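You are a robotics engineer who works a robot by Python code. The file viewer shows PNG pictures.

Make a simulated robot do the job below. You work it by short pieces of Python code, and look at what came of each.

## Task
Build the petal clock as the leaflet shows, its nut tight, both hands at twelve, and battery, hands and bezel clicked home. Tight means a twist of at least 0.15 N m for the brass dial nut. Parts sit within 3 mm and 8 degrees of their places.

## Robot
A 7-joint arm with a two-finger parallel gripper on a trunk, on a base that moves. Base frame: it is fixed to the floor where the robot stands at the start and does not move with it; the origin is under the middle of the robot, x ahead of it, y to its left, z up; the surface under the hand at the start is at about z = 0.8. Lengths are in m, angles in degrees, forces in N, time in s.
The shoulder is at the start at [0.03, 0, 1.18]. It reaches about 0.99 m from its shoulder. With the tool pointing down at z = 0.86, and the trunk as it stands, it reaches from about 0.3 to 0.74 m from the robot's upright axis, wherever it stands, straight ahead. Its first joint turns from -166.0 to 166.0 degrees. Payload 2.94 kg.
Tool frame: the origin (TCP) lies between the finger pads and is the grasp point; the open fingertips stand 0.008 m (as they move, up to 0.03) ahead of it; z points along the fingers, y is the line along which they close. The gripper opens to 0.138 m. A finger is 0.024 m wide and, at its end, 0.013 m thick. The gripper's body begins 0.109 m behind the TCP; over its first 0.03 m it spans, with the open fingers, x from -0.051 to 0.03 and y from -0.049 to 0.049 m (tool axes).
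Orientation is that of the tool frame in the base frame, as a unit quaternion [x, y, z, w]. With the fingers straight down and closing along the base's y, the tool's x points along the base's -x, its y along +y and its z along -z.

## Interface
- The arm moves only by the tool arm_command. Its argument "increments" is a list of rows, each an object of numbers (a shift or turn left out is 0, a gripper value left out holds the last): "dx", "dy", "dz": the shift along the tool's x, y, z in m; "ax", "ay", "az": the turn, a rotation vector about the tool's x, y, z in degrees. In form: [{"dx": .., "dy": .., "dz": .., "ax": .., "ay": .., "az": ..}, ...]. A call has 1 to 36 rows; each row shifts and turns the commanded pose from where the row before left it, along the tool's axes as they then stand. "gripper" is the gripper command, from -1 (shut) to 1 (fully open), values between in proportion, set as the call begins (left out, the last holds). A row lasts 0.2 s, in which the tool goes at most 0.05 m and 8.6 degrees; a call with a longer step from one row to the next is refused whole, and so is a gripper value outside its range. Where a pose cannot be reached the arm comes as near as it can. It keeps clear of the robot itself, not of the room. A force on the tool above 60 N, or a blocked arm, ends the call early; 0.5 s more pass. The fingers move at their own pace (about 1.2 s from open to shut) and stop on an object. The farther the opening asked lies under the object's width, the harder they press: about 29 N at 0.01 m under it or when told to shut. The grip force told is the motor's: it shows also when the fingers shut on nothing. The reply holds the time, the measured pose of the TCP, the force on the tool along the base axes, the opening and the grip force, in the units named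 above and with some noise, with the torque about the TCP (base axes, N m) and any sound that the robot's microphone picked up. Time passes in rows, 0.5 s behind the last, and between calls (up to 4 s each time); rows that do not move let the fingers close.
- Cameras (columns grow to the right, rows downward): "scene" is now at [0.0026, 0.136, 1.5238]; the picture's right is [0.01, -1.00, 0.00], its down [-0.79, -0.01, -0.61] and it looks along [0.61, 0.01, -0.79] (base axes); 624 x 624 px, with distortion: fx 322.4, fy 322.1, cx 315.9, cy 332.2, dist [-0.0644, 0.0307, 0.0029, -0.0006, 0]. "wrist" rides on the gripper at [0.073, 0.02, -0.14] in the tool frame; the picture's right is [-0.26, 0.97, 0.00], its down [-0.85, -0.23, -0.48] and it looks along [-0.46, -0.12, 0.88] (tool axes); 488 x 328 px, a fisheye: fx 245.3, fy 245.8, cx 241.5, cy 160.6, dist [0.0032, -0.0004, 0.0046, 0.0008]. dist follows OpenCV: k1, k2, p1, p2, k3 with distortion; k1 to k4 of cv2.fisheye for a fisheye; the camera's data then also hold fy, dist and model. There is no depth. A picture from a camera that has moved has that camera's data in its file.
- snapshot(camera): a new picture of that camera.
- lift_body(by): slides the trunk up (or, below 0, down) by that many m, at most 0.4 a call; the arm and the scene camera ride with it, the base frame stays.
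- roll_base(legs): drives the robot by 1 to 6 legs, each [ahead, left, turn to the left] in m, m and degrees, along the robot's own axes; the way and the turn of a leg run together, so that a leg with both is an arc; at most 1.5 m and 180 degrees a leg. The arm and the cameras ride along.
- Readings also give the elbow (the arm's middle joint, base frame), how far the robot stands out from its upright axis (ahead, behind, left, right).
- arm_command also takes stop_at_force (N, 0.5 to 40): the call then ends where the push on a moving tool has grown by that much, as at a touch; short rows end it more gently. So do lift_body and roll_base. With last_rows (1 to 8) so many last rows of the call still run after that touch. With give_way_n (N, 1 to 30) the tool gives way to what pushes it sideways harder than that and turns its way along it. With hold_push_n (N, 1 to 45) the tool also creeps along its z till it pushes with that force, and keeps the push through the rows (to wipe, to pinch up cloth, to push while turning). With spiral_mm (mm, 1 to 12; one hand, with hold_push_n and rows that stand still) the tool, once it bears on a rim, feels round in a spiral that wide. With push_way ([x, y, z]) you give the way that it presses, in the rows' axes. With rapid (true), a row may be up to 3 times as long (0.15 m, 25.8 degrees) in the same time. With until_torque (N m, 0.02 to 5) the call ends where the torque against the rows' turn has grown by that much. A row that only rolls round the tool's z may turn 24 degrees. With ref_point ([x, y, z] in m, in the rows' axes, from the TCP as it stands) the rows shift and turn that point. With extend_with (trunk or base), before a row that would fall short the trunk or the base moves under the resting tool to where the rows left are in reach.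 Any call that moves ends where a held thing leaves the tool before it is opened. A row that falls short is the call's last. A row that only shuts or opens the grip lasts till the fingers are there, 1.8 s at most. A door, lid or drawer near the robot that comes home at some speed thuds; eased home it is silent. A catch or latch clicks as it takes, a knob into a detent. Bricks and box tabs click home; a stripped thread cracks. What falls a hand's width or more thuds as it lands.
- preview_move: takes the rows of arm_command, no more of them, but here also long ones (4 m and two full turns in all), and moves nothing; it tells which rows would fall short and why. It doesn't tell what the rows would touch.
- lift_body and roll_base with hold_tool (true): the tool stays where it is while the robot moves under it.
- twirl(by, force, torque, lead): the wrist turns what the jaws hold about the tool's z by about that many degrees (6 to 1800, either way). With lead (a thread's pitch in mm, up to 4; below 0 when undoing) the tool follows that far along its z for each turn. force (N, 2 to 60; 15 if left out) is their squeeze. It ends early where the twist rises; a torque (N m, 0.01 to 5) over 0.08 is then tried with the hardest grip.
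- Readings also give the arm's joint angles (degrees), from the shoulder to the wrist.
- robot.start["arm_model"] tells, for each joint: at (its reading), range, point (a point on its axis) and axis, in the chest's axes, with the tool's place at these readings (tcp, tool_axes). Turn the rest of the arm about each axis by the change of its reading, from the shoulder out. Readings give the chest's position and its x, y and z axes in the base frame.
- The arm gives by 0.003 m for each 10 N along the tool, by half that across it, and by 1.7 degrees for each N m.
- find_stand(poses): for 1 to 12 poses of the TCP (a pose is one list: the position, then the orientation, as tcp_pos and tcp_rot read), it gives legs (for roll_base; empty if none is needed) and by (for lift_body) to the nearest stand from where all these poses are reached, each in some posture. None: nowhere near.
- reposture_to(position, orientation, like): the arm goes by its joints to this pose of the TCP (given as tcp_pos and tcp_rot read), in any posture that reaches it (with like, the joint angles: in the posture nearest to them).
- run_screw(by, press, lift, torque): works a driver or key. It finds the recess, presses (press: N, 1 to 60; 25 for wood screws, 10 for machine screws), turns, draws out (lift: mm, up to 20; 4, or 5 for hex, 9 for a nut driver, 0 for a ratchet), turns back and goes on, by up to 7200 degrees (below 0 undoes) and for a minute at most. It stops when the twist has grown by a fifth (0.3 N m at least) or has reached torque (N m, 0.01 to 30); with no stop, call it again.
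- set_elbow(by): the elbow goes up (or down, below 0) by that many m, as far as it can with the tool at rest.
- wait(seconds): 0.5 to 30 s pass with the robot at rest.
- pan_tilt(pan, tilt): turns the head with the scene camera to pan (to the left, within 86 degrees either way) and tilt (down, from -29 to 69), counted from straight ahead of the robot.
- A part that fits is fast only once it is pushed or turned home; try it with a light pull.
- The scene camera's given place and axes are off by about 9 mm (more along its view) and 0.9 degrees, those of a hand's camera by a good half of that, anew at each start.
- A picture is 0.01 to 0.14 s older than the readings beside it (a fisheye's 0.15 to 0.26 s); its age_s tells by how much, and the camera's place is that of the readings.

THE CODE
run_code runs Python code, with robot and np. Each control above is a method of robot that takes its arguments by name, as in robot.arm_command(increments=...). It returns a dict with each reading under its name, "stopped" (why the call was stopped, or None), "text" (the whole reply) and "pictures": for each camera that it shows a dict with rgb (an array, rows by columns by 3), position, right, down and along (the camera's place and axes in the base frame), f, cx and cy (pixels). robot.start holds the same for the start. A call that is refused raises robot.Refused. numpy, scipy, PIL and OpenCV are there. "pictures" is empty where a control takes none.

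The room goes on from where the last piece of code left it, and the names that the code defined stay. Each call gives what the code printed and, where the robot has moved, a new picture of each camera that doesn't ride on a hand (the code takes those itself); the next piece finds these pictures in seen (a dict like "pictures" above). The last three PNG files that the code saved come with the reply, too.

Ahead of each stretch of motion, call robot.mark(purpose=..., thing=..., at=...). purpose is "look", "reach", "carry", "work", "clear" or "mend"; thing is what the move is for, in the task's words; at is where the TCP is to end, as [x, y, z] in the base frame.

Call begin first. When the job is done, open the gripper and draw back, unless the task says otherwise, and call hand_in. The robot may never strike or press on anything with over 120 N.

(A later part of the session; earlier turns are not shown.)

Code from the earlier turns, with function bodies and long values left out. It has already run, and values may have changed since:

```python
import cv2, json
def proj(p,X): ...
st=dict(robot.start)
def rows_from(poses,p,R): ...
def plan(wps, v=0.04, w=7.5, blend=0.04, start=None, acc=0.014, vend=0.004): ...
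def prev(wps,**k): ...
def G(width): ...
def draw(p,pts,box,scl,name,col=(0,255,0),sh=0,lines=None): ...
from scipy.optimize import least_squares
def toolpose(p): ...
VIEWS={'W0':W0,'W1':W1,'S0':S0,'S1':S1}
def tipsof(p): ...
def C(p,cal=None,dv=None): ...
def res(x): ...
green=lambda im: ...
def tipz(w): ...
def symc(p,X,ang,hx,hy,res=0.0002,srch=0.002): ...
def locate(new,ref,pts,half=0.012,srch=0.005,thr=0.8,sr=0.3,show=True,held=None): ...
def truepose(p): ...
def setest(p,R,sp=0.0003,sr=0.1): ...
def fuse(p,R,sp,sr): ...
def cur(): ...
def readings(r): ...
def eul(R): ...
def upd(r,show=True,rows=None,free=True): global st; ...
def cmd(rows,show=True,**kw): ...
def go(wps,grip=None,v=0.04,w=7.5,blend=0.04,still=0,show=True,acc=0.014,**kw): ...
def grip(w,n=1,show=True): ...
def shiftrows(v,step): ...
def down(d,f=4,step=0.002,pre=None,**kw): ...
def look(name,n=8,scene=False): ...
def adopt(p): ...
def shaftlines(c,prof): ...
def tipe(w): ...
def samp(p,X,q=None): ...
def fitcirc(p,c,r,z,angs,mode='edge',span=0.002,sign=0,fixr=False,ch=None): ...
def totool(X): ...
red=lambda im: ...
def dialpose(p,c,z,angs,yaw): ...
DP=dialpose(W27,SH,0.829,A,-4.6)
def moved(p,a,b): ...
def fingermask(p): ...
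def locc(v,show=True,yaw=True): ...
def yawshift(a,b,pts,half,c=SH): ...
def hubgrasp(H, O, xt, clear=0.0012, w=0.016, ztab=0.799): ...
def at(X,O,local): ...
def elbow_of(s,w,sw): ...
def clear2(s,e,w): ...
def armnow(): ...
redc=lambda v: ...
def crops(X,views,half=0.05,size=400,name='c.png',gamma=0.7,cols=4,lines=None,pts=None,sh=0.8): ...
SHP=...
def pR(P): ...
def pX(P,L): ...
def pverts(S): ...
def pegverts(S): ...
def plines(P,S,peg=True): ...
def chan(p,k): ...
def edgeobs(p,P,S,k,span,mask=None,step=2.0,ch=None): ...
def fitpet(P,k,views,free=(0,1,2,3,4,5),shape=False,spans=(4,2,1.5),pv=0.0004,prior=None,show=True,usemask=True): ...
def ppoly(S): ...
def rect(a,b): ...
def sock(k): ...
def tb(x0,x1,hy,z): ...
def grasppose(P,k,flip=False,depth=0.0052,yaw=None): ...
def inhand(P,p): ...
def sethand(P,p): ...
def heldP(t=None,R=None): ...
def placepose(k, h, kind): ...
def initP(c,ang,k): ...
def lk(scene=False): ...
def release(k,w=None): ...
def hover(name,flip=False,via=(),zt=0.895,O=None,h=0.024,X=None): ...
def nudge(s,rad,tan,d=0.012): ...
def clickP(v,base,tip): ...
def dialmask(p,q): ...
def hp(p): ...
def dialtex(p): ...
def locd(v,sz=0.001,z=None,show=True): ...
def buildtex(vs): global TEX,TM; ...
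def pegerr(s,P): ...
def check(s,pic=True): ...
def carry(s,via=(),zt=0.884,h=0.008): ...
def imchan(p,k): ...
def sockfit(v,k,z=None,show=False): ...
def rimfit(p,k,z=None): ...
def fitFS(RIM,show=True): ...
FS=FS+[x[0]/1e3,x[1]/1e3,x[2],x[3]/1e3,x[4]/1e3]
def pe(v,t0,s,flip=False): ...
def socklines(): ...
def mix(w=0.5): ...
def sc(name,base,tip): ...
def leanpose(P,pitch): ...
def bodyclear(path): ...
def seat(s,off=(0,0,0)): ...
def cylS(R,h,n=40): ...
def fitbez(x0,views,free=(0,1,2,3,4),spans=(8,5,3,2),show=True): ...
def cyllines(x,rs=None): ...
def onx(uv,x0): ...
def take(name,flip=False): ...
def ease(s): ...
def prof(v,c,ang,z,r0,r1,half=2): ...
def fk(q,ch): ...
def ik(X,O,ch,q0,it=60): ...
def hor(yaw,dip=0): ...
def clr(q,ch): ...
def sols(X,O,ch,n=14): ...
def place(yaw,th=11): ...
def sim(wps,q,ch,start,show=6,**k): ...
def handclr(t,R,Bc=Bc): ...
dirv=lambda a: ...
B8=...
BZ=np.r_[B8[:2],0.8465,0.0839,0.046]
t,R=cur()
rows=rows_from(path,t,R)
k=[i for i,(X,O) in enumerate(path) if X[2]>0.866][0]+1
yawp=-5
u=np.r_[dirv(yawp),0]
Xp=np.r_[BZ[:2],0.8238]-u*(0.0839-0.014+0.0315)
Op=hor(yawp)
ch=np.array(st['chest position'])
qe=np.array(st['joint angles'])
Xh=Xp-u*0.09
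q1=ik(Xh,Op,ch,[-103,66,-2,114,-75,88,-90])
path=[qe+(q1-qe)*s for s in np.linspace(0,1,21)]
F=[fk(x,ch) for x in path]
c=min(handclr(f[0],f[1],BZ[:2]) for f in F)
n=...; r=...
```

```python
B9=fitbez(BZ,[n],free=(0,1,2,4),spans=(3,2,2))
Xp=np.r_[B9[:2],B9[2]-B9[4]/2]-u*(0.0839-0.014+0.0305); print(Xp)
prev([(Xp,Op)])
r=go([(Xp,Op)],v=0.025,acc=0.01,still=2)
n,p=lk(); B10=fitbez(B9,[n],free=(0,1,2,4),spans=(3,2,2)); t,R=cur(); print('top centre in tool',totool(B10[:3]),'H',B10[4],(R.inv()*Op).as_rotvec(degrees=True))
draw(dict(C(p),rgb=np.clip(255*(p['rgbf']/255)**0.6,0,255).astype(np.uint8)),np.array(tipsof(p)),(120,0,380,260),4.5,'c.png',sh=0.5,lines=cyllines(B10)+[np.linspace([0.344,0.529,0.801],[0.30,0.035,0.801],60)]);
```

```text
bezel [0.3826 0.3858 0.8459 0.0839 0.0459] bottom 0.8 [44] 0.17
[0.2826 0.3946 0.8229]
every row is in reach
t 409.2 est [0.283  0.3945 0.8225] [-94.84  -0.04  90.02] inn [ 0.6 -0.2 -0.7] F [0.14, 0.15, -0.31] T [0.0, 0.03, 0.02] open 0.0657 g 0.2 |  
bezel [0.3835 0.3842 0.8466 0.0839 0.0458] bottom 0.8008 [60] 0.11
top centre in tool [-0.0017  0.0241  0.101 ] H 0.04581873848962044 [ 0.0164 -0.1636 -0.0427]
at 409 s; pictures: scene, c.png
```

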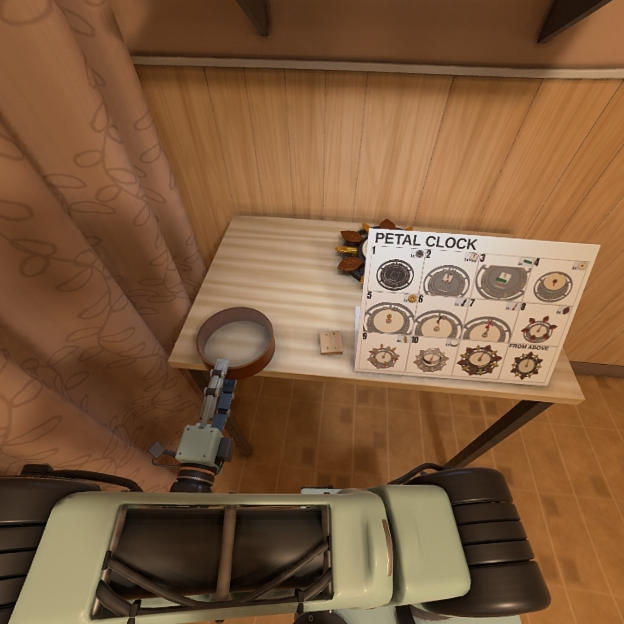

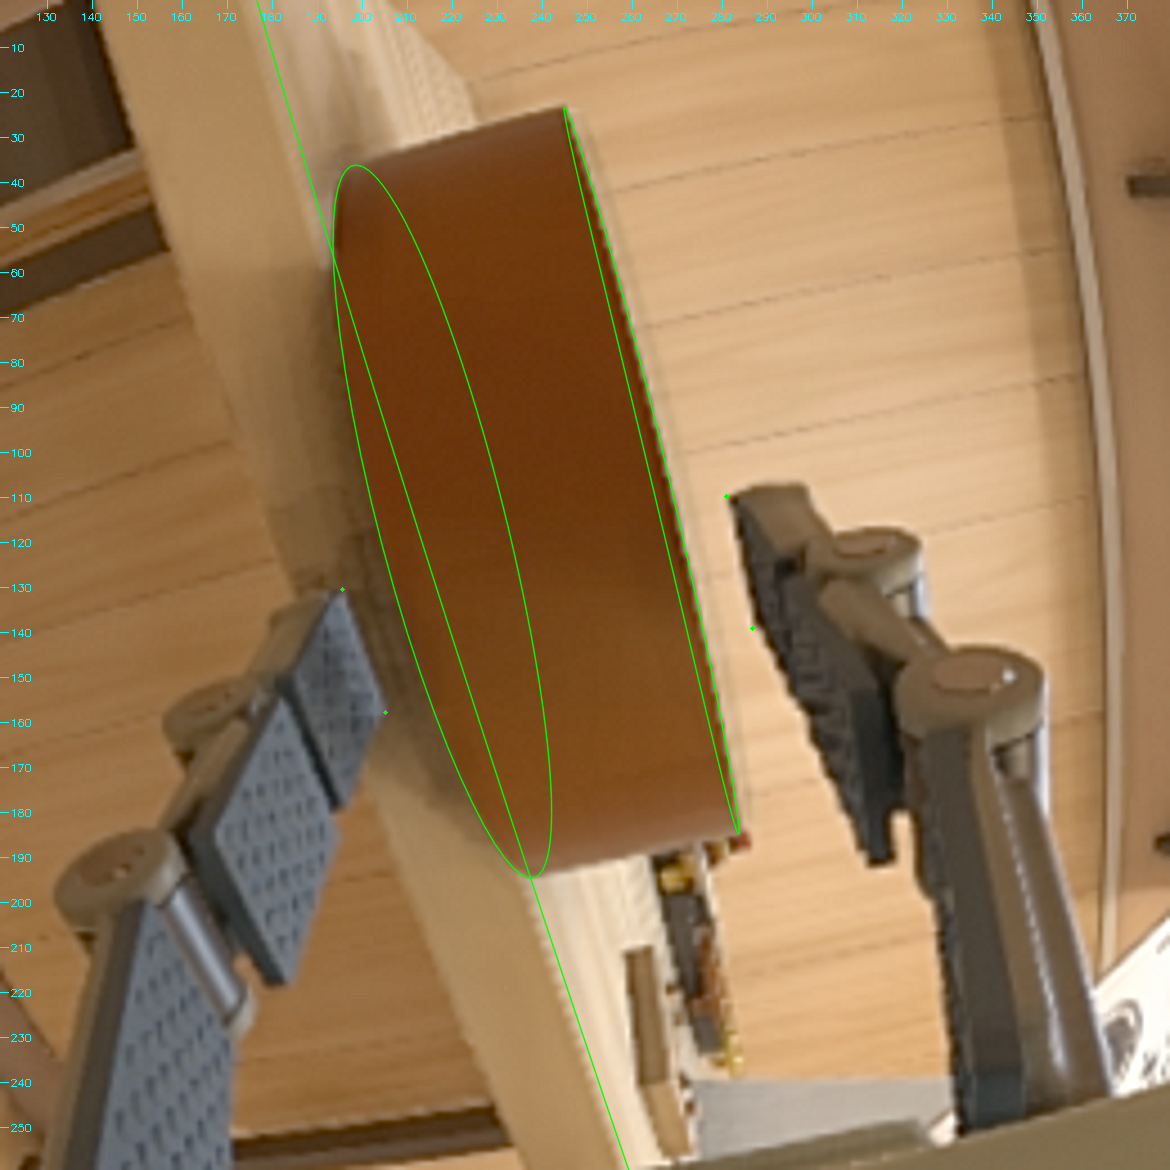

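```python
cmd([dict(dx=-0.0016,dy=0.0024,dz=0.0018)],show=False)
r=grip(0.034,2)
n,p=lk(); t,R=cur()
B11=fitbez(B10,[n],free=(0,1,2),spans=(3,2,2)); print(totool(B11[:3]))
if r['gripper_force']>20 and abs(r['opening']-0.047)<0.004:
    robot.mark(purpose='carry',thing='bezel',at=place(-50)[0].tolist())
    r=go([(t+[0.002,0,0.012],None)],v=0.006,acc=0.004,still=3)
    n,p=lk(); t,R=cur()
    draw(dict(C(p),rgb=np.clip(255*(p['rgbf']/255)**0.6,0,255).astype(np.uint8)),np.array(tipsof(p)),(120,0,380,260),4.5,'c.png',sh=0.5,lines=cyllines(B11+[0.002,0,0.012,0,0]));
```

```text
t 410.6 est [0.2842 0.3929 0.8246] [-94.8   -0.06  90.02] inn [-0.2 -0.8 -0.6] F [0.18, -0.02, 1.23] T [-0.01, 0.04, -0.05] open 0.0487 g 29.1 |  
bezel [0.3832 0.3852 0.8459 0.0839 0.0458] bottom 0.8001 [59] 0.14
[0.0007 0.0213 0.0993]
t 411.9 est [0.2862 0.3928 0.8369] [-94.73  -0.11  89.92] inn [ 0.2 -0.1  0.8] F [-0.16, 0.14, -2.78] T [0.03, 0.26, 0.02] open 0.0487 g 29.0 |
at 412 s; pictures: scene, c.png
```

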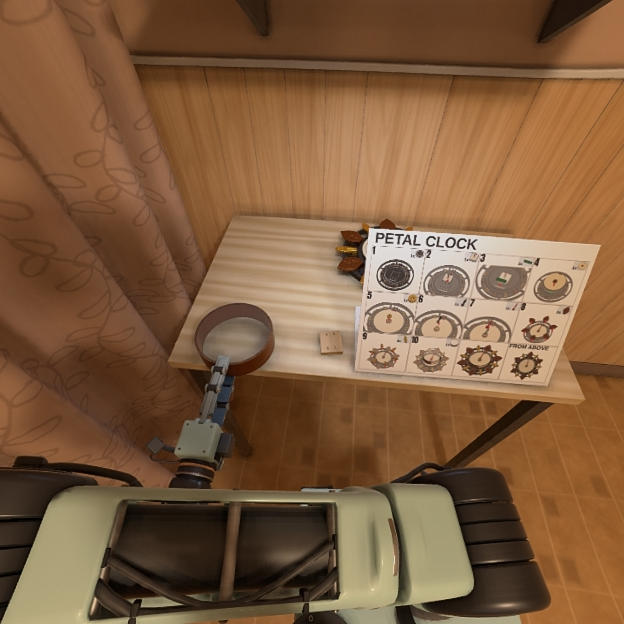

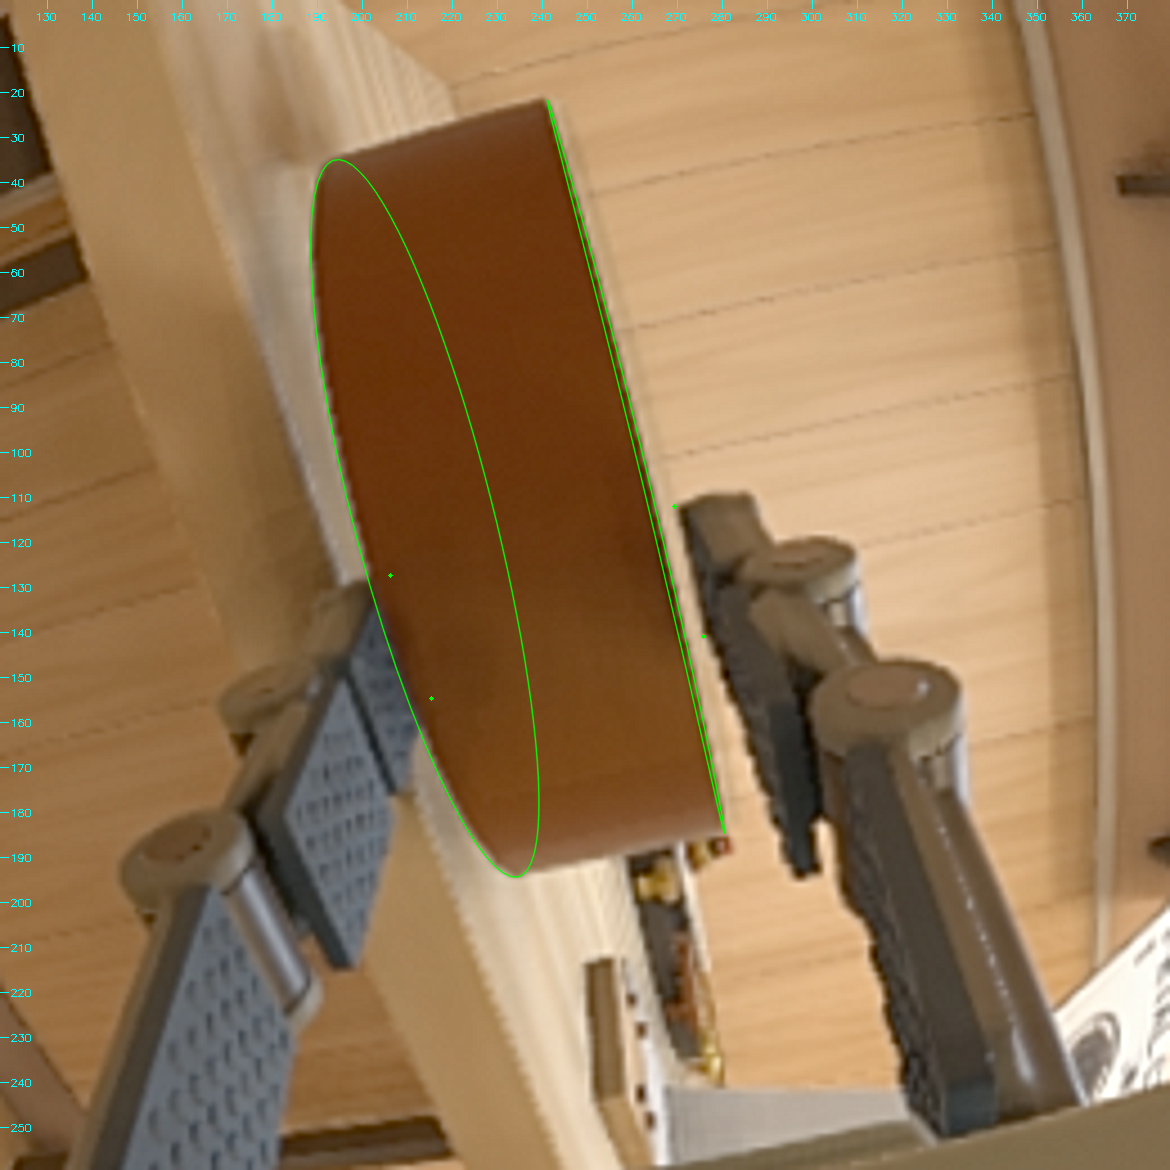

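```python
t,R=cur(); B12=fitbez(B11+[0.002,0,0.012,0,0],[n],free=(0,1,2),spans=(3,2,2)); HB=totool(B12[:3]-[0,0,B12[4]]); print(HB)
HB=np.array([(HB[0]+0.0007)/2,-0.0244,(HB[2]+0.0993)/2]); DC=np.array([0.7016,0.0005]); YP=-50
def place(yaw=YP,th=10.6,gap=0.003):
    O=hor(yaw,th); far=np.r_[DC+dirv(yaw)*(0.0775+gap+0.0049),0.818]
    return far-O.apply(HB+[0,0,0.0839]),O
Xq,Oq=place(); print(Xq)
wps=[(t+[0.012,-0.002,0.04],None),([0.47,0.29,0.925],hor(-33,6)),(Xq+[0,0,0.06],Oq)]
qq=sim(wps+[(Xq,Oq)],np.array(st['joint angles']),np.array(st['chest position']),(t,R),v=0.03)
txt=robot.preview_move(increments=rows_from(plan(wps+[(Xq,Oq)],v=0.03,acc=0.008),t,R)[:36])['text']; print(txt)
if 'every row' in txt:
    r=go(wps,v=0.03,acc=0.008,still=3)
    n,p=lk(True); print(r['joint angles'],r['elbow'],clr(np.array(r['joint angles']),np.array(r['chest position'])))
    def bezlines(t,R,rs=(0.0839,)):
        a=np.linspace(0,2*np.pi,73); return [t+R.apply(HB+np.c_[r*np.cos(a),np.full(73,y),r*np.sin(a)]) for r in rs for y in(0,0.0458)]
    draw(dict(C(p),rgb=np.clip(255*(p['rgbf']/255)**0.7,0,255).astype(np.uint8)),None,(60,0,400,280),4,'c.png',sh=0.5,lines=bezlines(*cur())+cyllines([*DP[0],0.069,0])[:1]);
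```

```text
bezel [0.3859 0.3854 0.8582 0.0839 0.0458] bottom 0.8123 [71] 0.16
[ 0.0007 -0.0244  0.1   ]
[0.6429 0.0694 0.8757]
22 rows; margin 25 q [ -43.   63.  -26.   92.  -82.   56. -119.] {'table': 0.054, 'leaf': 0.06, 'shelf': 0.257, 'curt': 0.09, 'trunk': 0.164, 'head': 0.084}
every row is in reach
t 417.0 est [0.6427 0.0682 0.9361] [-139.86   -0.14   79.36] inn [-0.3 -1.8  0.5] F [-0.18, -0.13, -3.03] T [0.24, 0.21, -0.03] open 0.0487 g 28.4 |  
[-44.0, 54.9, -27.2, 95.4, -82.8, 55.8, -123.7] [0.2267, 0.2612, 1.2389] {'table': 0.114, 'leaf': 0.062, 'shelf': 0.255, 'curt': 0.245, 'trunk': 0.187, 'head': 0.154}
at 417 s; pictures: scene, c.png
```

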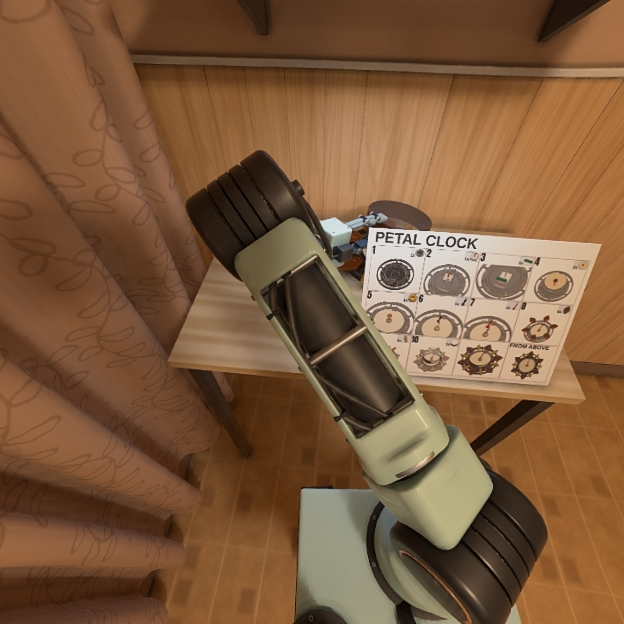

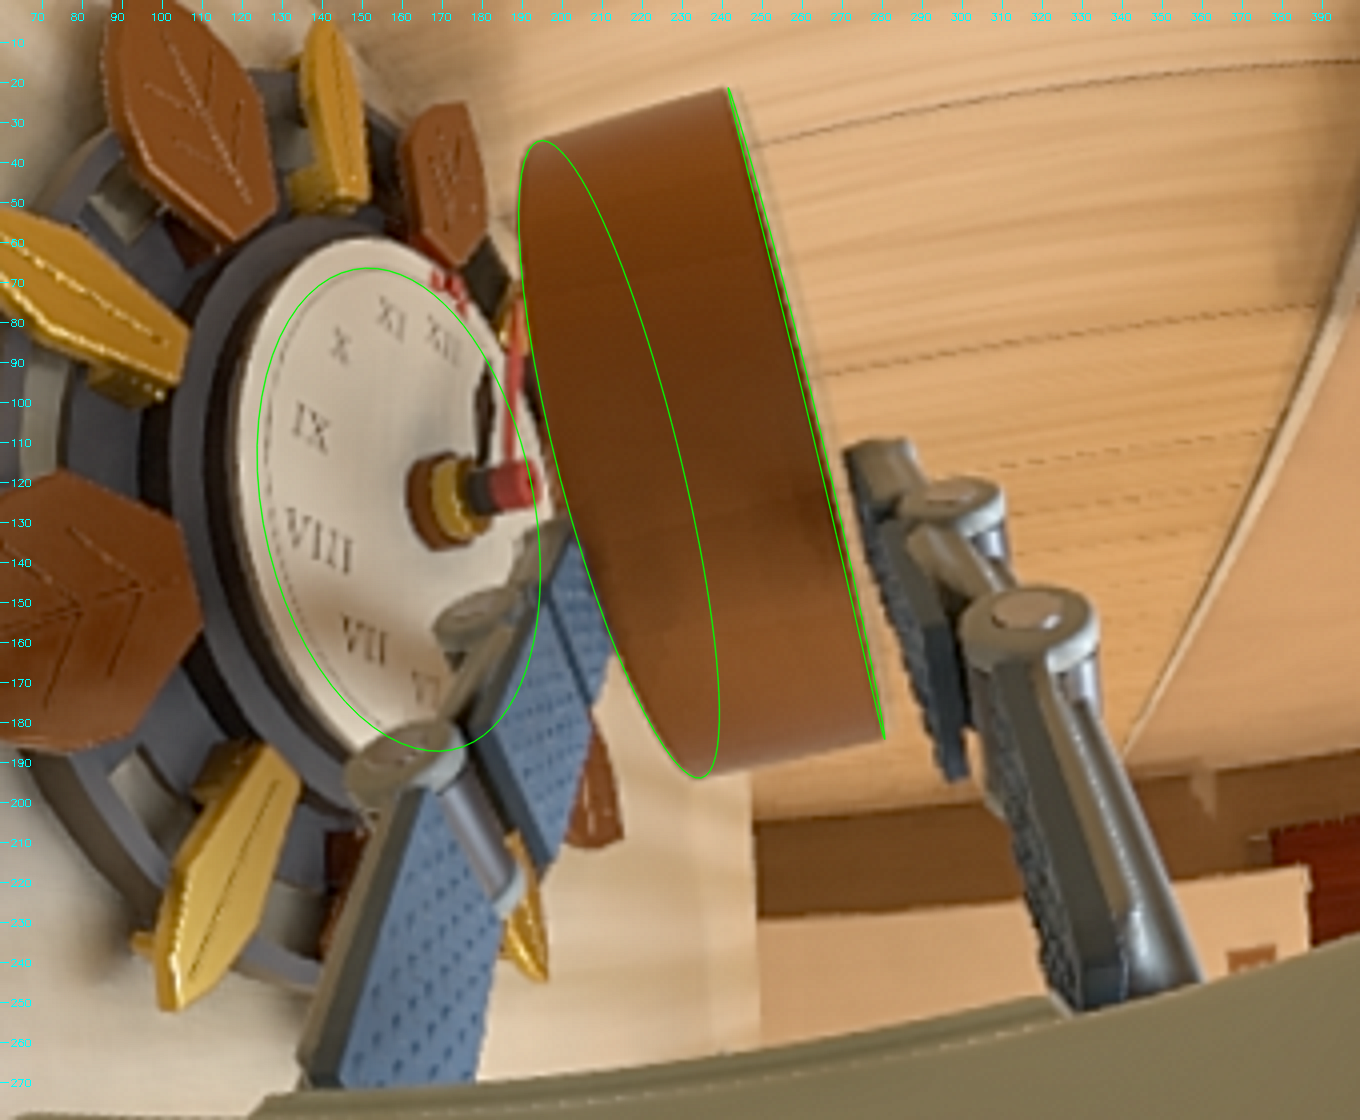

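```python
_fm=fingermask
def fingermask(p):
    m=_fm(p)
    if p.get('bez'):
        t,R=toolpose(p); uv=proj(C(p,None,np.zeros(6)),np.concatenate(bezlines(t,R))); cv2.fillConvexPoly(m,cv2.convexHull(uv.astype(np.int32)),255); m=cv2.dilate(m,np.ones((3,3),np.uint8))
    return m
p['bez']=True; NH=n
def petP(k): 
    kd='b' if k%2==0 else 'g'; a=FS[2]-30*k; return kd,np.r_[sock(k)[:2]-SHP[kd]['peg'][0]*dirv(a),0.8238,a,0,0]
def alllines(): return sum([plines(petP(k)[1],SHP[petP(k)[0]],False) for k in range(12)],[])
for sz in(0.0005,0.002): locd(n,sz)
print(np.round(truepose(p)[0]-Xq,4))
draw(dict(C(p),rgb=np.clip(255*(p['rgbf']/255)**0.7,0,255).astype(np.uint8)),None,(20,0,260,270),5,'c.png',sh=0.5,lines=alllines()+cyllines([*DP[0],0.0775,0])[:1]+cyllines([*DC,0.818,0.0876,0],rs=(0.0876,0.0775))[::2]);
```

```text
locd W138 3402 ncc 0.83 shift [-0.52  2.65 -0.87 -0.  ] -> [0.6421 0.0709 0.9352] [-139.86   -0.14   79.36]
locd W138 3402 ncc 0.83 shift [-0.27  1.9  -1.49  0.04] -> [0.6425 0.0702 0.9346] [-139.82   -0.14   79.36]
[-0.0004  0.0008  0.0588]
at 417 s; pictures: c.png
```

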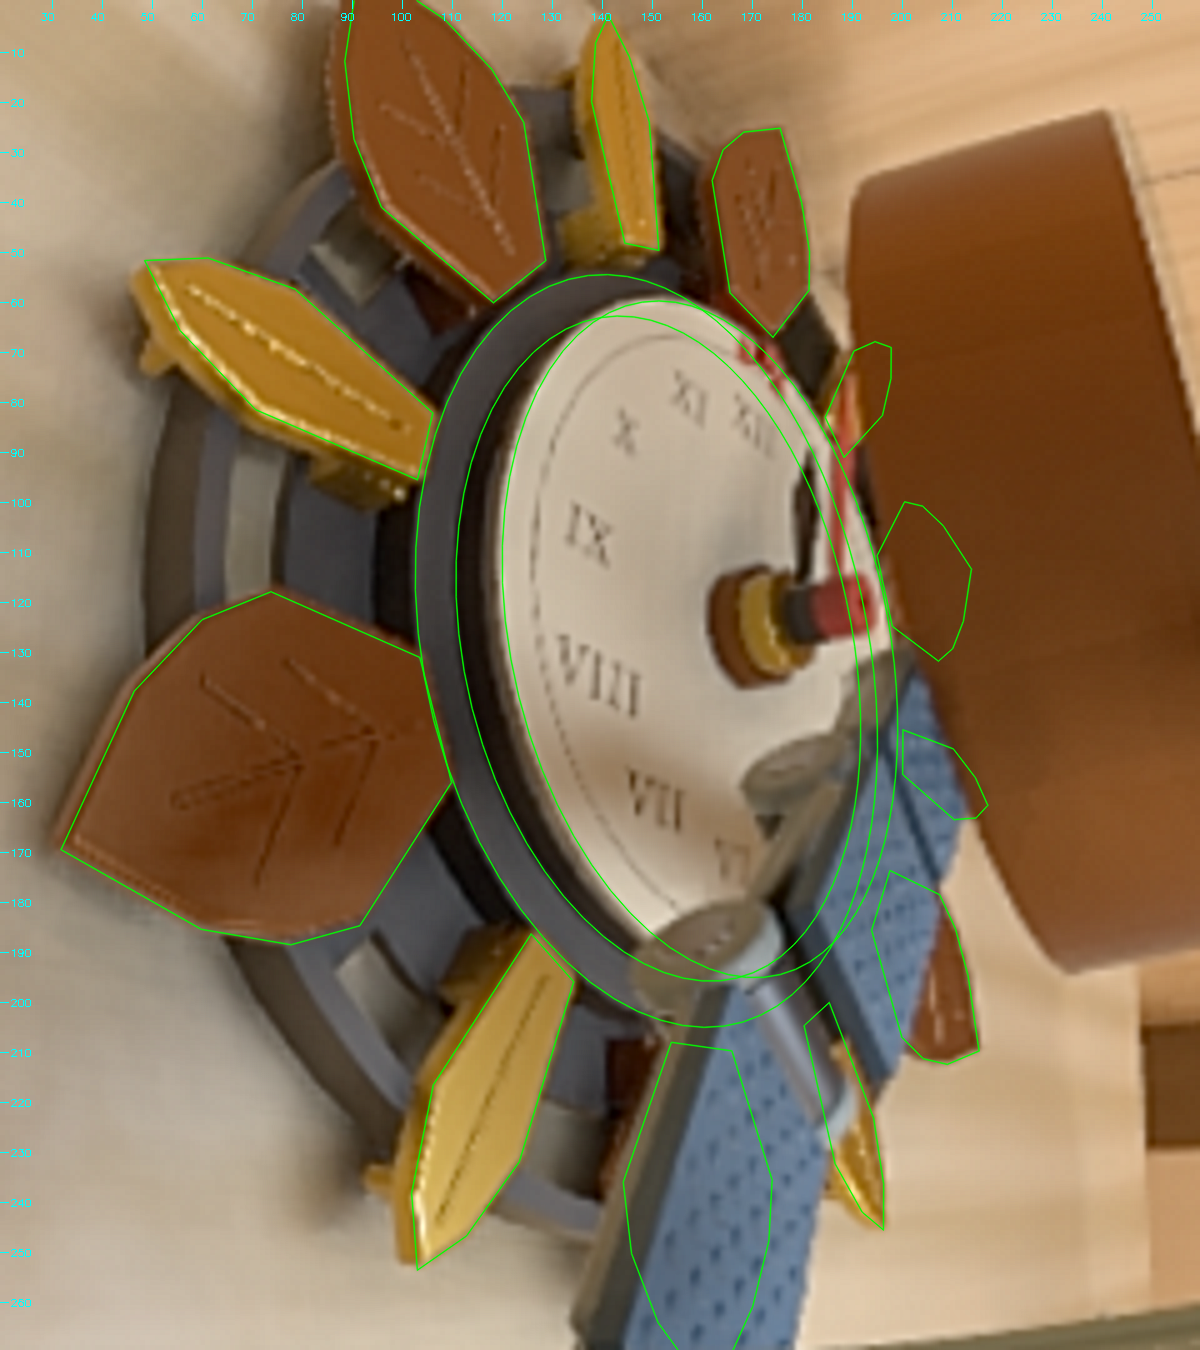

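```python
def locp(v,ks=(7,8,9,10,11,12,4,5),show=True,x0=None):
    p=VIEWS[v]; x=np.zeros(3) if x0 is None else np.array(x0,float); m=fingermask(p)
    for sp in(3,2,1.5):
        p['dv']=np.r_[x*1e-3,0,0,0]; XX=[]; OO=[]
        for k in ks:
            kd,P=petP(k%12); V=pX(P,pverts(SHP[kd])); O=edgeobs(p,P,SHP[kd],kd,sp,m); nv=len(V)//2
            if len(O): O=O[(O[:,0]<nv)&(O[:,1]<nv)]
            if len(O): XX.append(V[O[:,0].astype(int)]*(1-O[:,2:3])+V[O[:,1].astype(int)]*O[:,2:3]); OO.append(O)
        XX=np.concatenate(XX); OO=np.concatenate(OO)
        f=least_squares(lambda x:np.r_[((proj(C(p,None,np.r_[x*1e-3,0,0,0]),XX)-OO[:,3:5])*OO[:,5:7]).sum(1)/0.5,x/3],x,loss='cauchy'); x=f.x
    p['dv']=np.r_[x*1e-3,0,0,0]
    if show: print('locp',v,len(OO),round(np.median(np.abs(f.fun))*.5,2),np.round(x,2),truepose(p)[0])
    return x
d0=p['dv'].copy(); xp=locp(NH,x0=d0[:3]*1e3); print('petal minus dial fix',np.round(xp-d0[:3]*1e3,2)); p['dv']=d0
adopt(p)
r=go([(Xq+[0,0,0.045],Oq),(Xq+[0,0,0.016],Oq)],v=0.012,acc=0.006,still=3,blend=0.005)
n,p=lk(); p['bez']=True; locp(n); print(np.round(hor(YP).inv().apply(truepose(p)[0]-Xq)*1e3,1),'(left, up, ahead)',(truepose(p)[1].inv()*Oq).as_rotvec(degrees=True))
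draw(dict(C(p),rgb=np.clip(255*(p['rgbf']/255)**0.7,0,255).astype(np.uint8)),None,(60,0,300,270),5,'c.png',sh=0.5,lines=alllines()+cyllines([*DP[0],0.0775,0])[:1]+bezlines(*truepose(p)));
```

```text
locp W138 145 0.25 [-0.73  3.19 -1.29] [0.6419 0.0714 0.9348]
petal minus dial fix [-0.46  1.29  0.2 ]
t 418.9 est [0.6439 0.0654 0.8931] [-140.26    0.26   79.36] inn [ 1.  -4.   1.4] F [-0.23, -0.4, -2.93] T [0.22, 0.18, 0.01] open 0.0487 g 28.6 |  
locp W139 145 0.4 [-1.82  4.85 -0.83] [0.6421 0.0703 0.8923]
[-0.  16.6 -1.2] (left, up, ahead) [-0.0407  0.3063  0.2084]
at 419 s; pictures: scene, c.png
```

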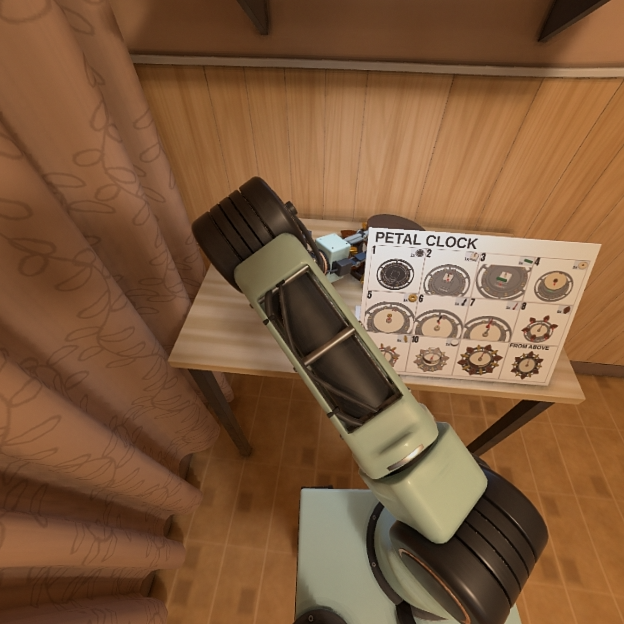

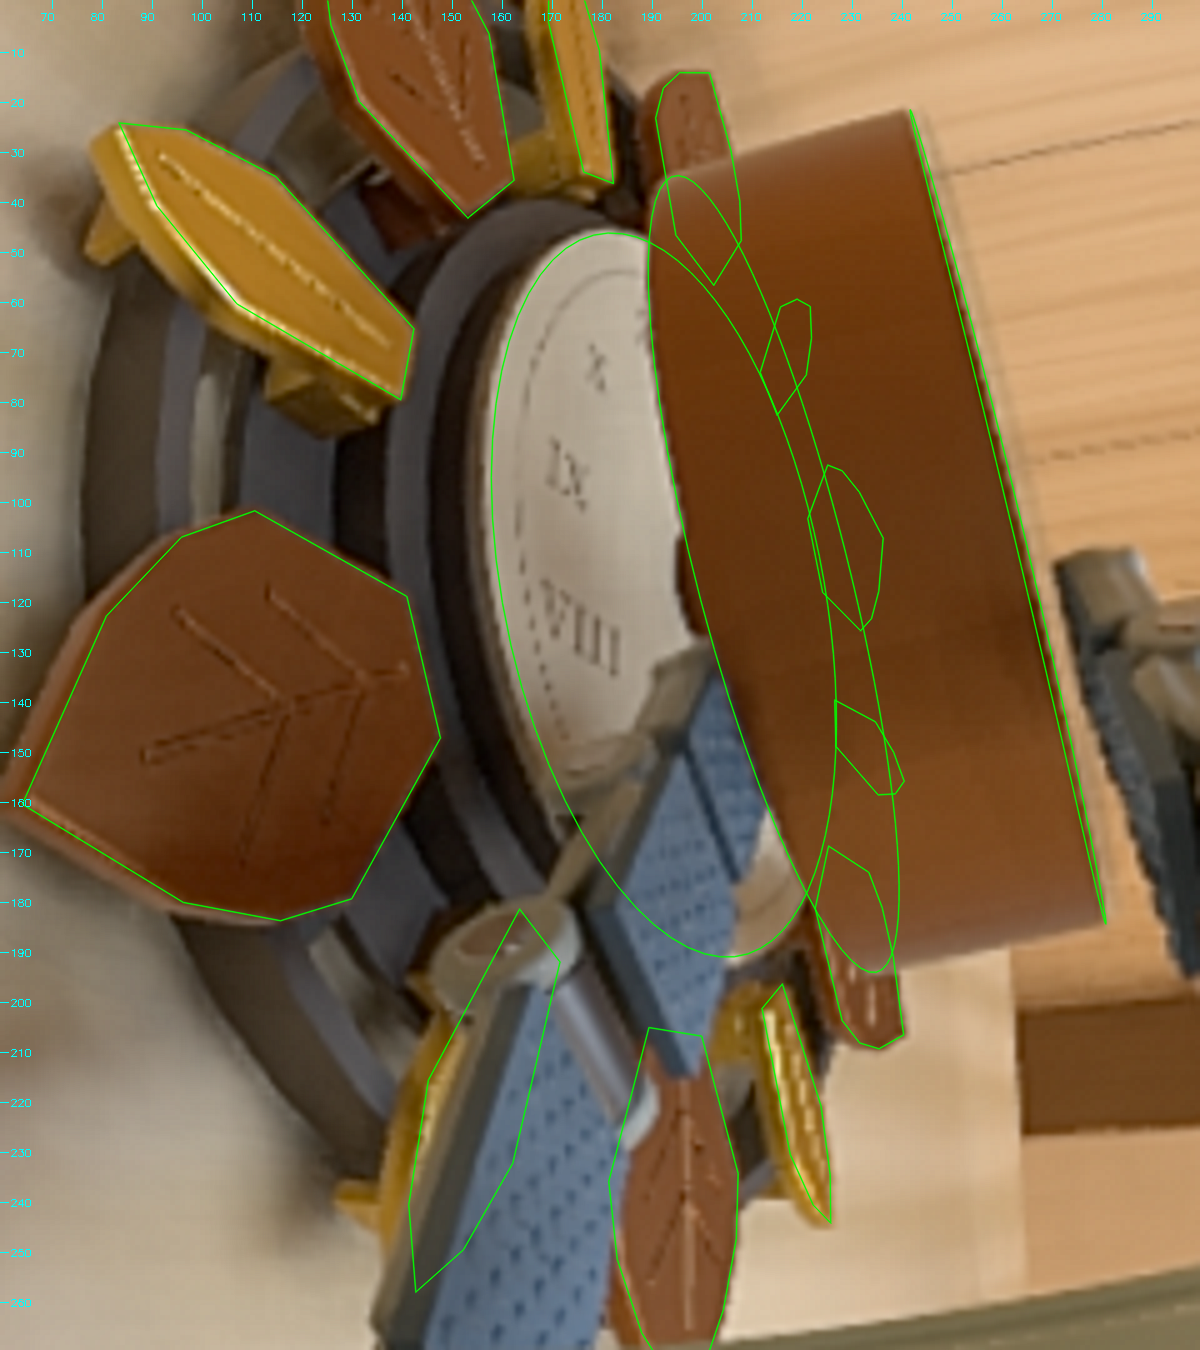

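```python
def bezstate(t,R):
    c=t+R.apply(HB); far=t+R.apply(HB+[0,0,0.079]); H_=hor(YP).inv()
    a=H_.apply(np.r_[c[:2]-DC,0]); b=H_.apply(np.r_[far[:2]-DC,0]); fo=t+R.apply(HB+[0,0,0.0839]); ne=t+R.apply(HB-[0,0,0.0839])
    print('centre left/ahead mm',np.round(a[[0,2]]*1e3,1),'far gap',round((b[2]-0.0775)*1e3,1),'far z',round(fo[2],4),'near z',round(ne[2],4))
    return a
t,R=truepose(p); t=t-0.5*np.array([-0.00046,0.00129,0]); setest(t,R,0.0003,0.1); a=bezstate(t,R)
robot.mark(purpose='work',thing='bezel',at=Xq.tolist())
lft=np.r_[dirv(YP+90),0]; fwd=np.r_[dirv(YP),0]
r=cmd(shiftrows(-a[0]*lft+(0.0022-a[2])*fwd+[0,0,-0.002],0.003)+shiftrows([0,0,-0.018],0.002),stop_at_force=2.0)
r=cmd([dict(dx=0)]*2)
n,p=lk(); p['bez']=True; locp(n,x0=[-1.5,4,-1]); bezstate(*truepose(p))
draw(dict(C(p),rgb=np.clip(255*(p['rgbf']/255)**0.7,0,255).astype(np.uint8)),None,(60,0,300,270),5,'c.png',sh=0.5,lines=alllines()+cyllines([*DP[0],0.0775,0])[:1]+bezlines(*truepose(p)));
```

```text
centre left/ahead mm [-0.9  2.4] far gap 2.5 far z 0.8344 near z 0.8654
t 421.4 est [0.6449 0.0673 0.8771] [-140.35    0.36   79.94] inn None F [0.5, -0.8, -2.8] T [0.02, 0.02, -0.03] open 0.0487 g 28.9 | stopped in row 10: the force on the tool changed by as much  {'stopped in row 10': "the force on the tool changed by as much as was asked; the commanded pose now lies on the row's line, as far along as the tool got"}
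t 422.0 est [0.6449 0.0673 0.8771] [-140.35    0.36   79.94] inn [ 0.1 -0.  -0.4] F [0.01, -0.68, -2.06] T [0.07, 0.06, -0.04] open 0.0487 g 28.9 |  
locp W140 108 0.28 [-0.54  4.65 -1.93] [0.6444 0.0719 0.8752]
centre left/ahead mm [2.  2.4] far gap 2.6 far z 0.8191 near z 0.8484
at 422 s; pictures: scene, c.png
```

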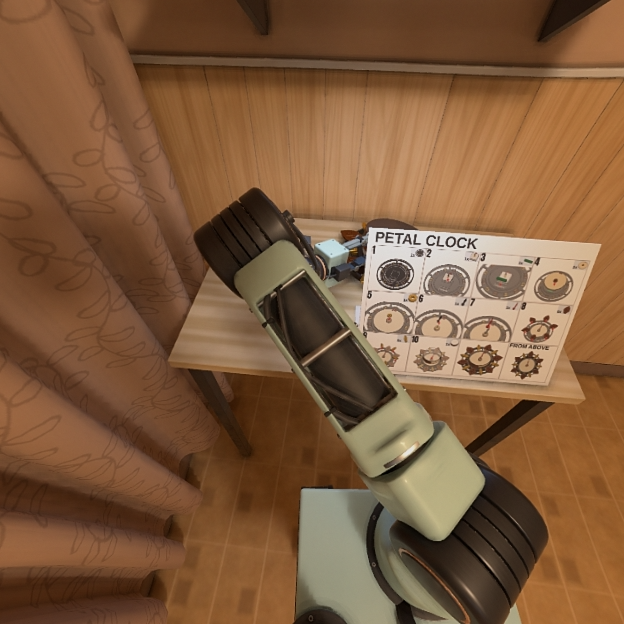

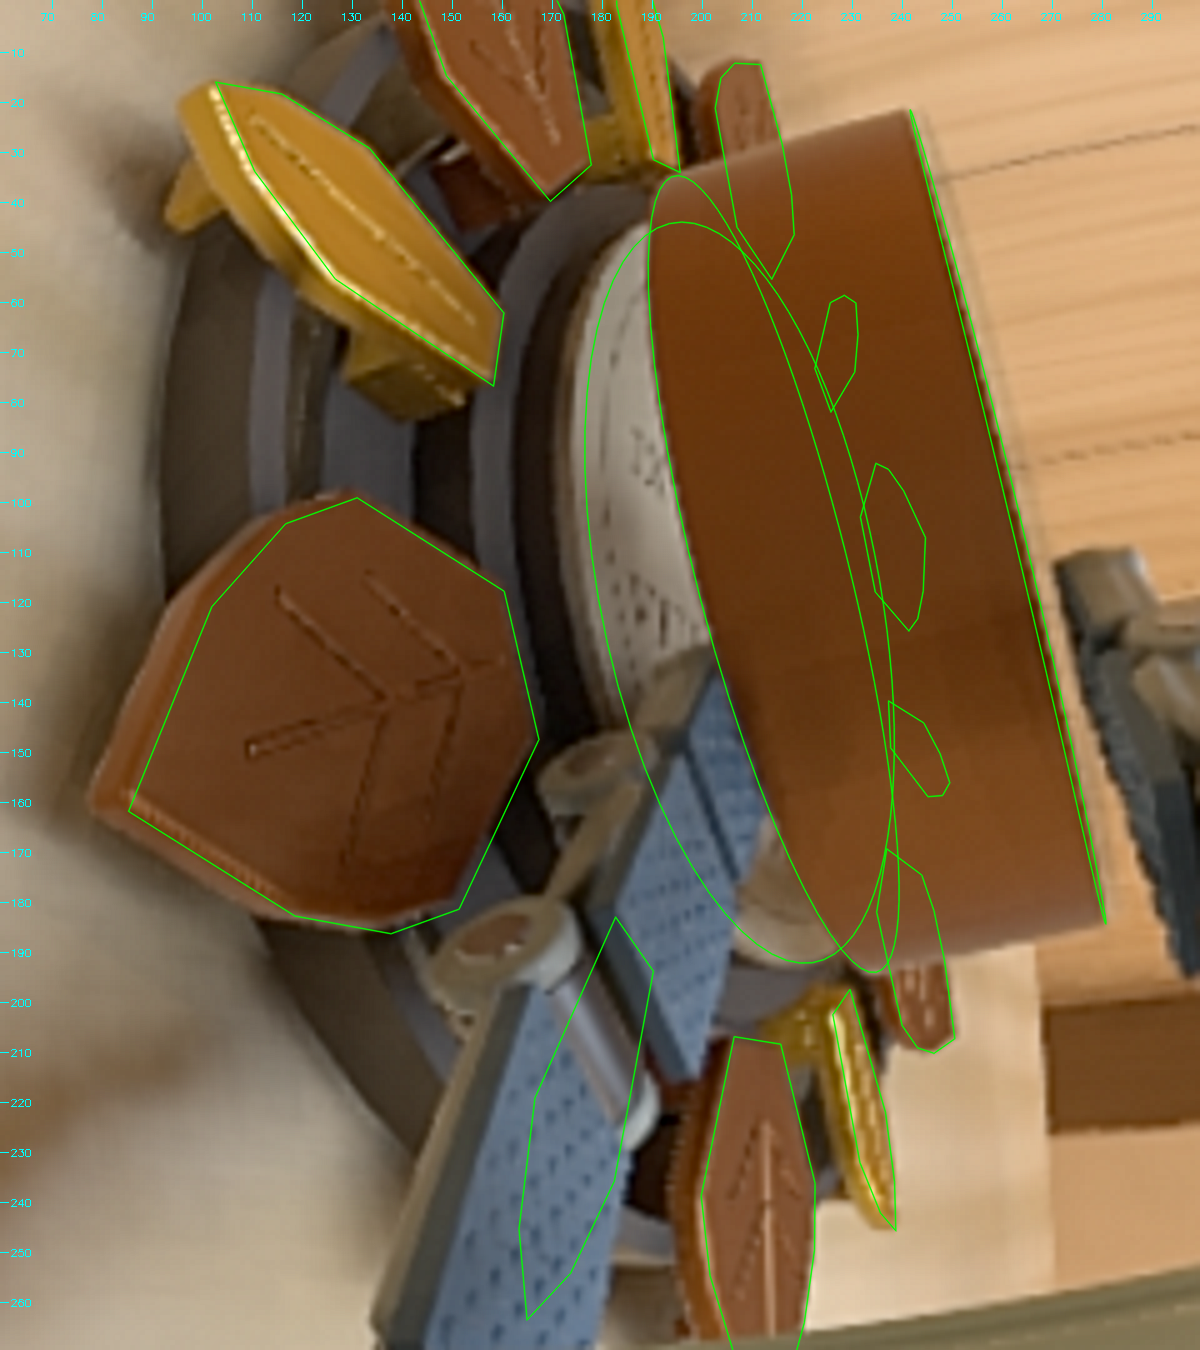

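```python
adopt(p)
r=cmd(shiftrows(-0.0017*lft-0.0021*fwd,0.001)+[dict(dx=0)]*3,stop_at_force=2.5)
n,p=lk(); p['bez']=True; locp(n,x0=[0,0,0]); bezstate(*truepose(p)); t,R=truepose(p)
print('lower fingertip underside z',np.round((t+R.apply([0,-0.0244-0.013,0.0307]))[2],4),'hinge',np.round((t+R.apply([0,-0.0244-0.0205,-0.008]))[2],4))
draw(dict(C(p),rgb=np.clip(255*(p['rgbf']/255)**0.7,0,255).astype(np.uint8)),None,(130,10,280,240),6,'c.png',sh=0.5,lines=cyllines([*DP[0],0.0775,0])[:1]+cyllines([*DC,0.818,0.0876,0],rs=(0.0876,))[:1]+bezlines(t,R)[:1]);
```

```text
t 423.4 est [0.6401 0.0687 0.878 ] [-140.26    0.27   79.65] inn [-1.6 -3.7  2.8] F [-0.2, -0.17, -2.19] T [0.16, 0.09, 0.01] open 0.0487 g 28.4 |  
locp W141 108 0.19 [ 0.33  4.19 -1.84] [0.6405 0.0729 0.8762]
centre left/ahead mm [-0.2 -1.1] far gap -0.9 far z 0.8192 near z 0.8493
lower fingertip underside z 0.8339 hinge 0.8335
at 423 s; pictures: scene, c.png
```

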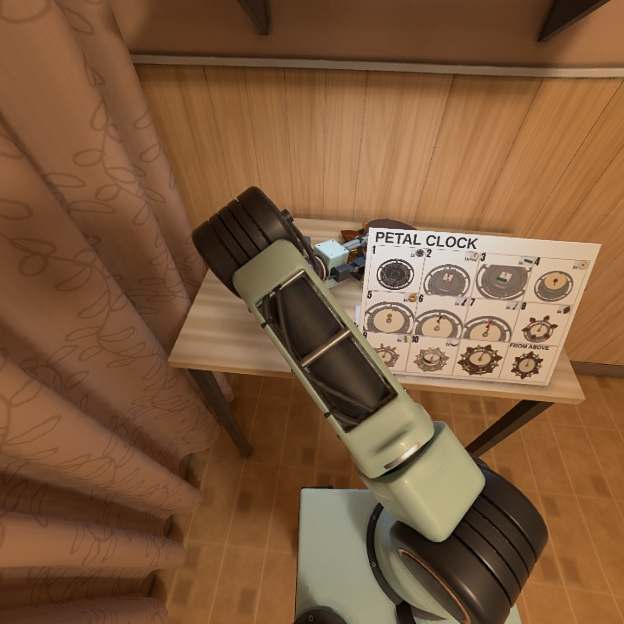

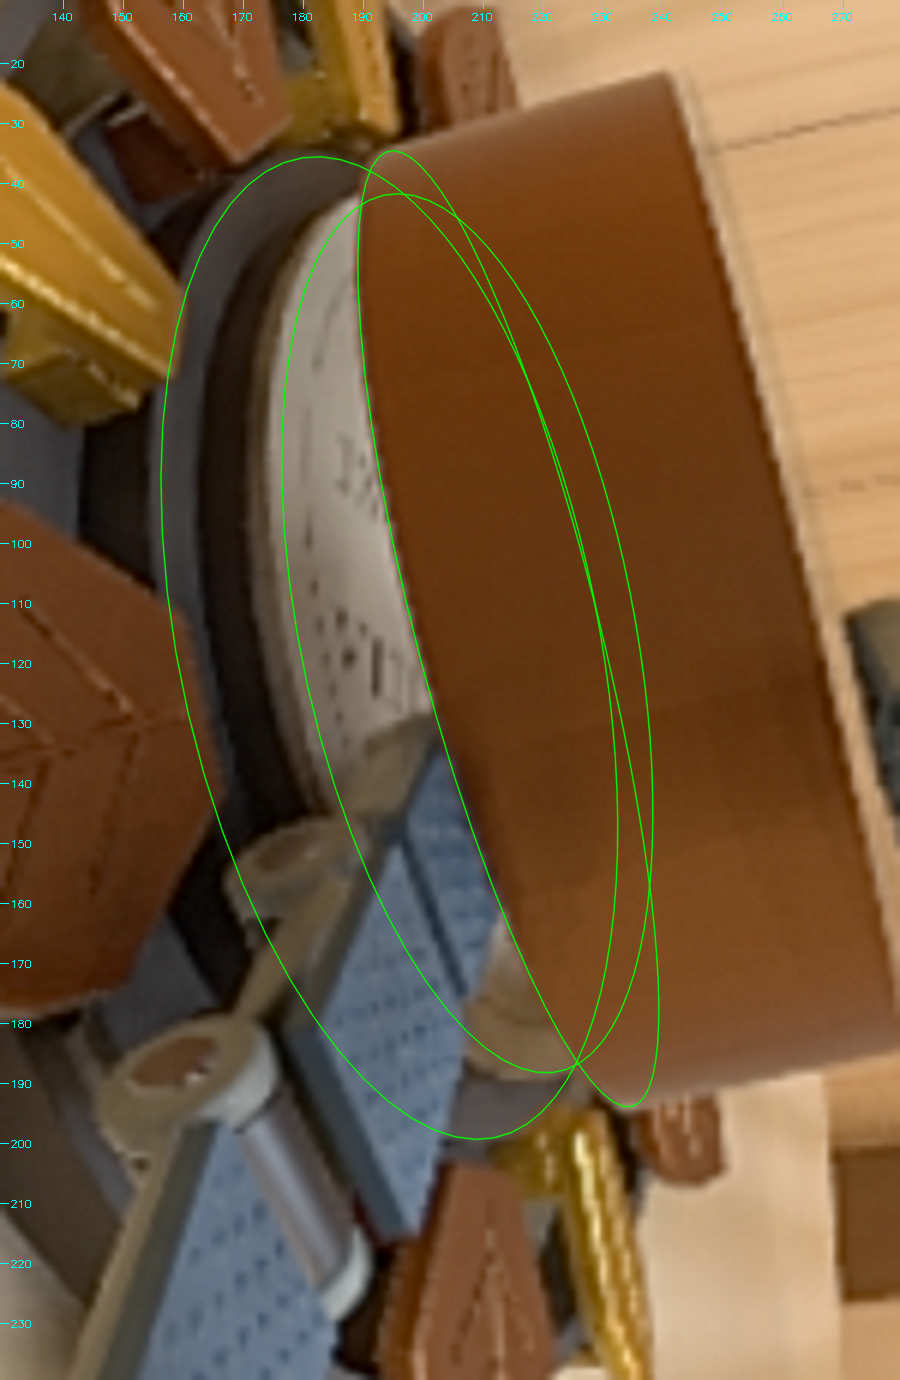

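```python
t,R=truepose(p); setest(t+[0.0004,-0.0006,0.0005],R,0.0003,0.1); t,R=cur()
robot.mark(purpose='clear',thing='bezel',at=(t-0.052*fwd).tolist())
r=grip(0.0545)
v=R.inv().apply(-fwd); up=R.inv().apply([0,0,1])
rows=[dict(zip(('dx','dy','dz'),map(float,v*s+up*z))) for s,z in((0.005,0),(0.02,0),(0.02,0.001),(0.007,0.002),(0,0),(0,0))]
r=cmd(rows); print(r['text'])
n,p=lk(True); locp(n,ks=(7,8,9,10,11,5),x0=[0,4,-1])
BS=np.array([*DC,0.8638,0.0839,0.0458])
draw(dict(C(p),rgb=np.clip(255*(p['rgbf']/255)**0.7,0,255).astype(np.uint8)),None,(110,0,330,240),5.5,'c.png',sh=0.5,lines=cyllines(BS));
```

```text
t 424.0 est [0.6409 0.0723 0.8767] [-140.26    0.27   79.65] inn [-0.7 -3.8  1. ] F [-0.14, 0.24, -1.54] T [0.0, 0.02, -0.05] open 0.055 g 0.5 |  
t 425.3 est [0.608  0.1077 0.882 ] [-140.22    0.27   79.69] inn [ 0.5 -4.4  2.3] F [-0.28, 0.27, 0.36] T [-0.01, 0.01, -0.02] open 0.0545 g 0.0 |  
t: 425.3
tcp_pos: [0.6076, 0.1078, 0.8811]
tcp_rot: [0.722, 0.262, 0.216, 0.603]
ft_force: [0.2, -0.4, 0.1]
mean force: [-0.28, 0.27, 0.36]
torque: [-0.01, 0.01, -0.02]
opening: 0.0545
gripper_force: 0.0
joint angles: [-47.8, 60.4, -23.9, 95.5, -79.5, 60.3, -118.9]
elbow: [0.2233, 0.2952, 1.2082]
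joints allow a turn about the tool's z of: [360.0, -50.0]
trunk travel left (down, up): [-0.279, 0.175]
robot x, y, heading: [-0.0359, 0.0601, -0.3]
stands out: [0.678, 0.283, 0.316, 0.283]
chest position: [-0.0357, 0.0587, 1.0587]
chest axes: [[1.0, -0.0032, -0.0001], [0.0032, 1.0, 0.0], [0.0001, 0.0, 1.0]]
head pan, tilt: [0.7, 52.3]
locp W142 70 0.24 [-1.21  5.06 -1.75] [0.6067 0.1128 0.8802]
at 425 s; pictures: scene, c.png
```

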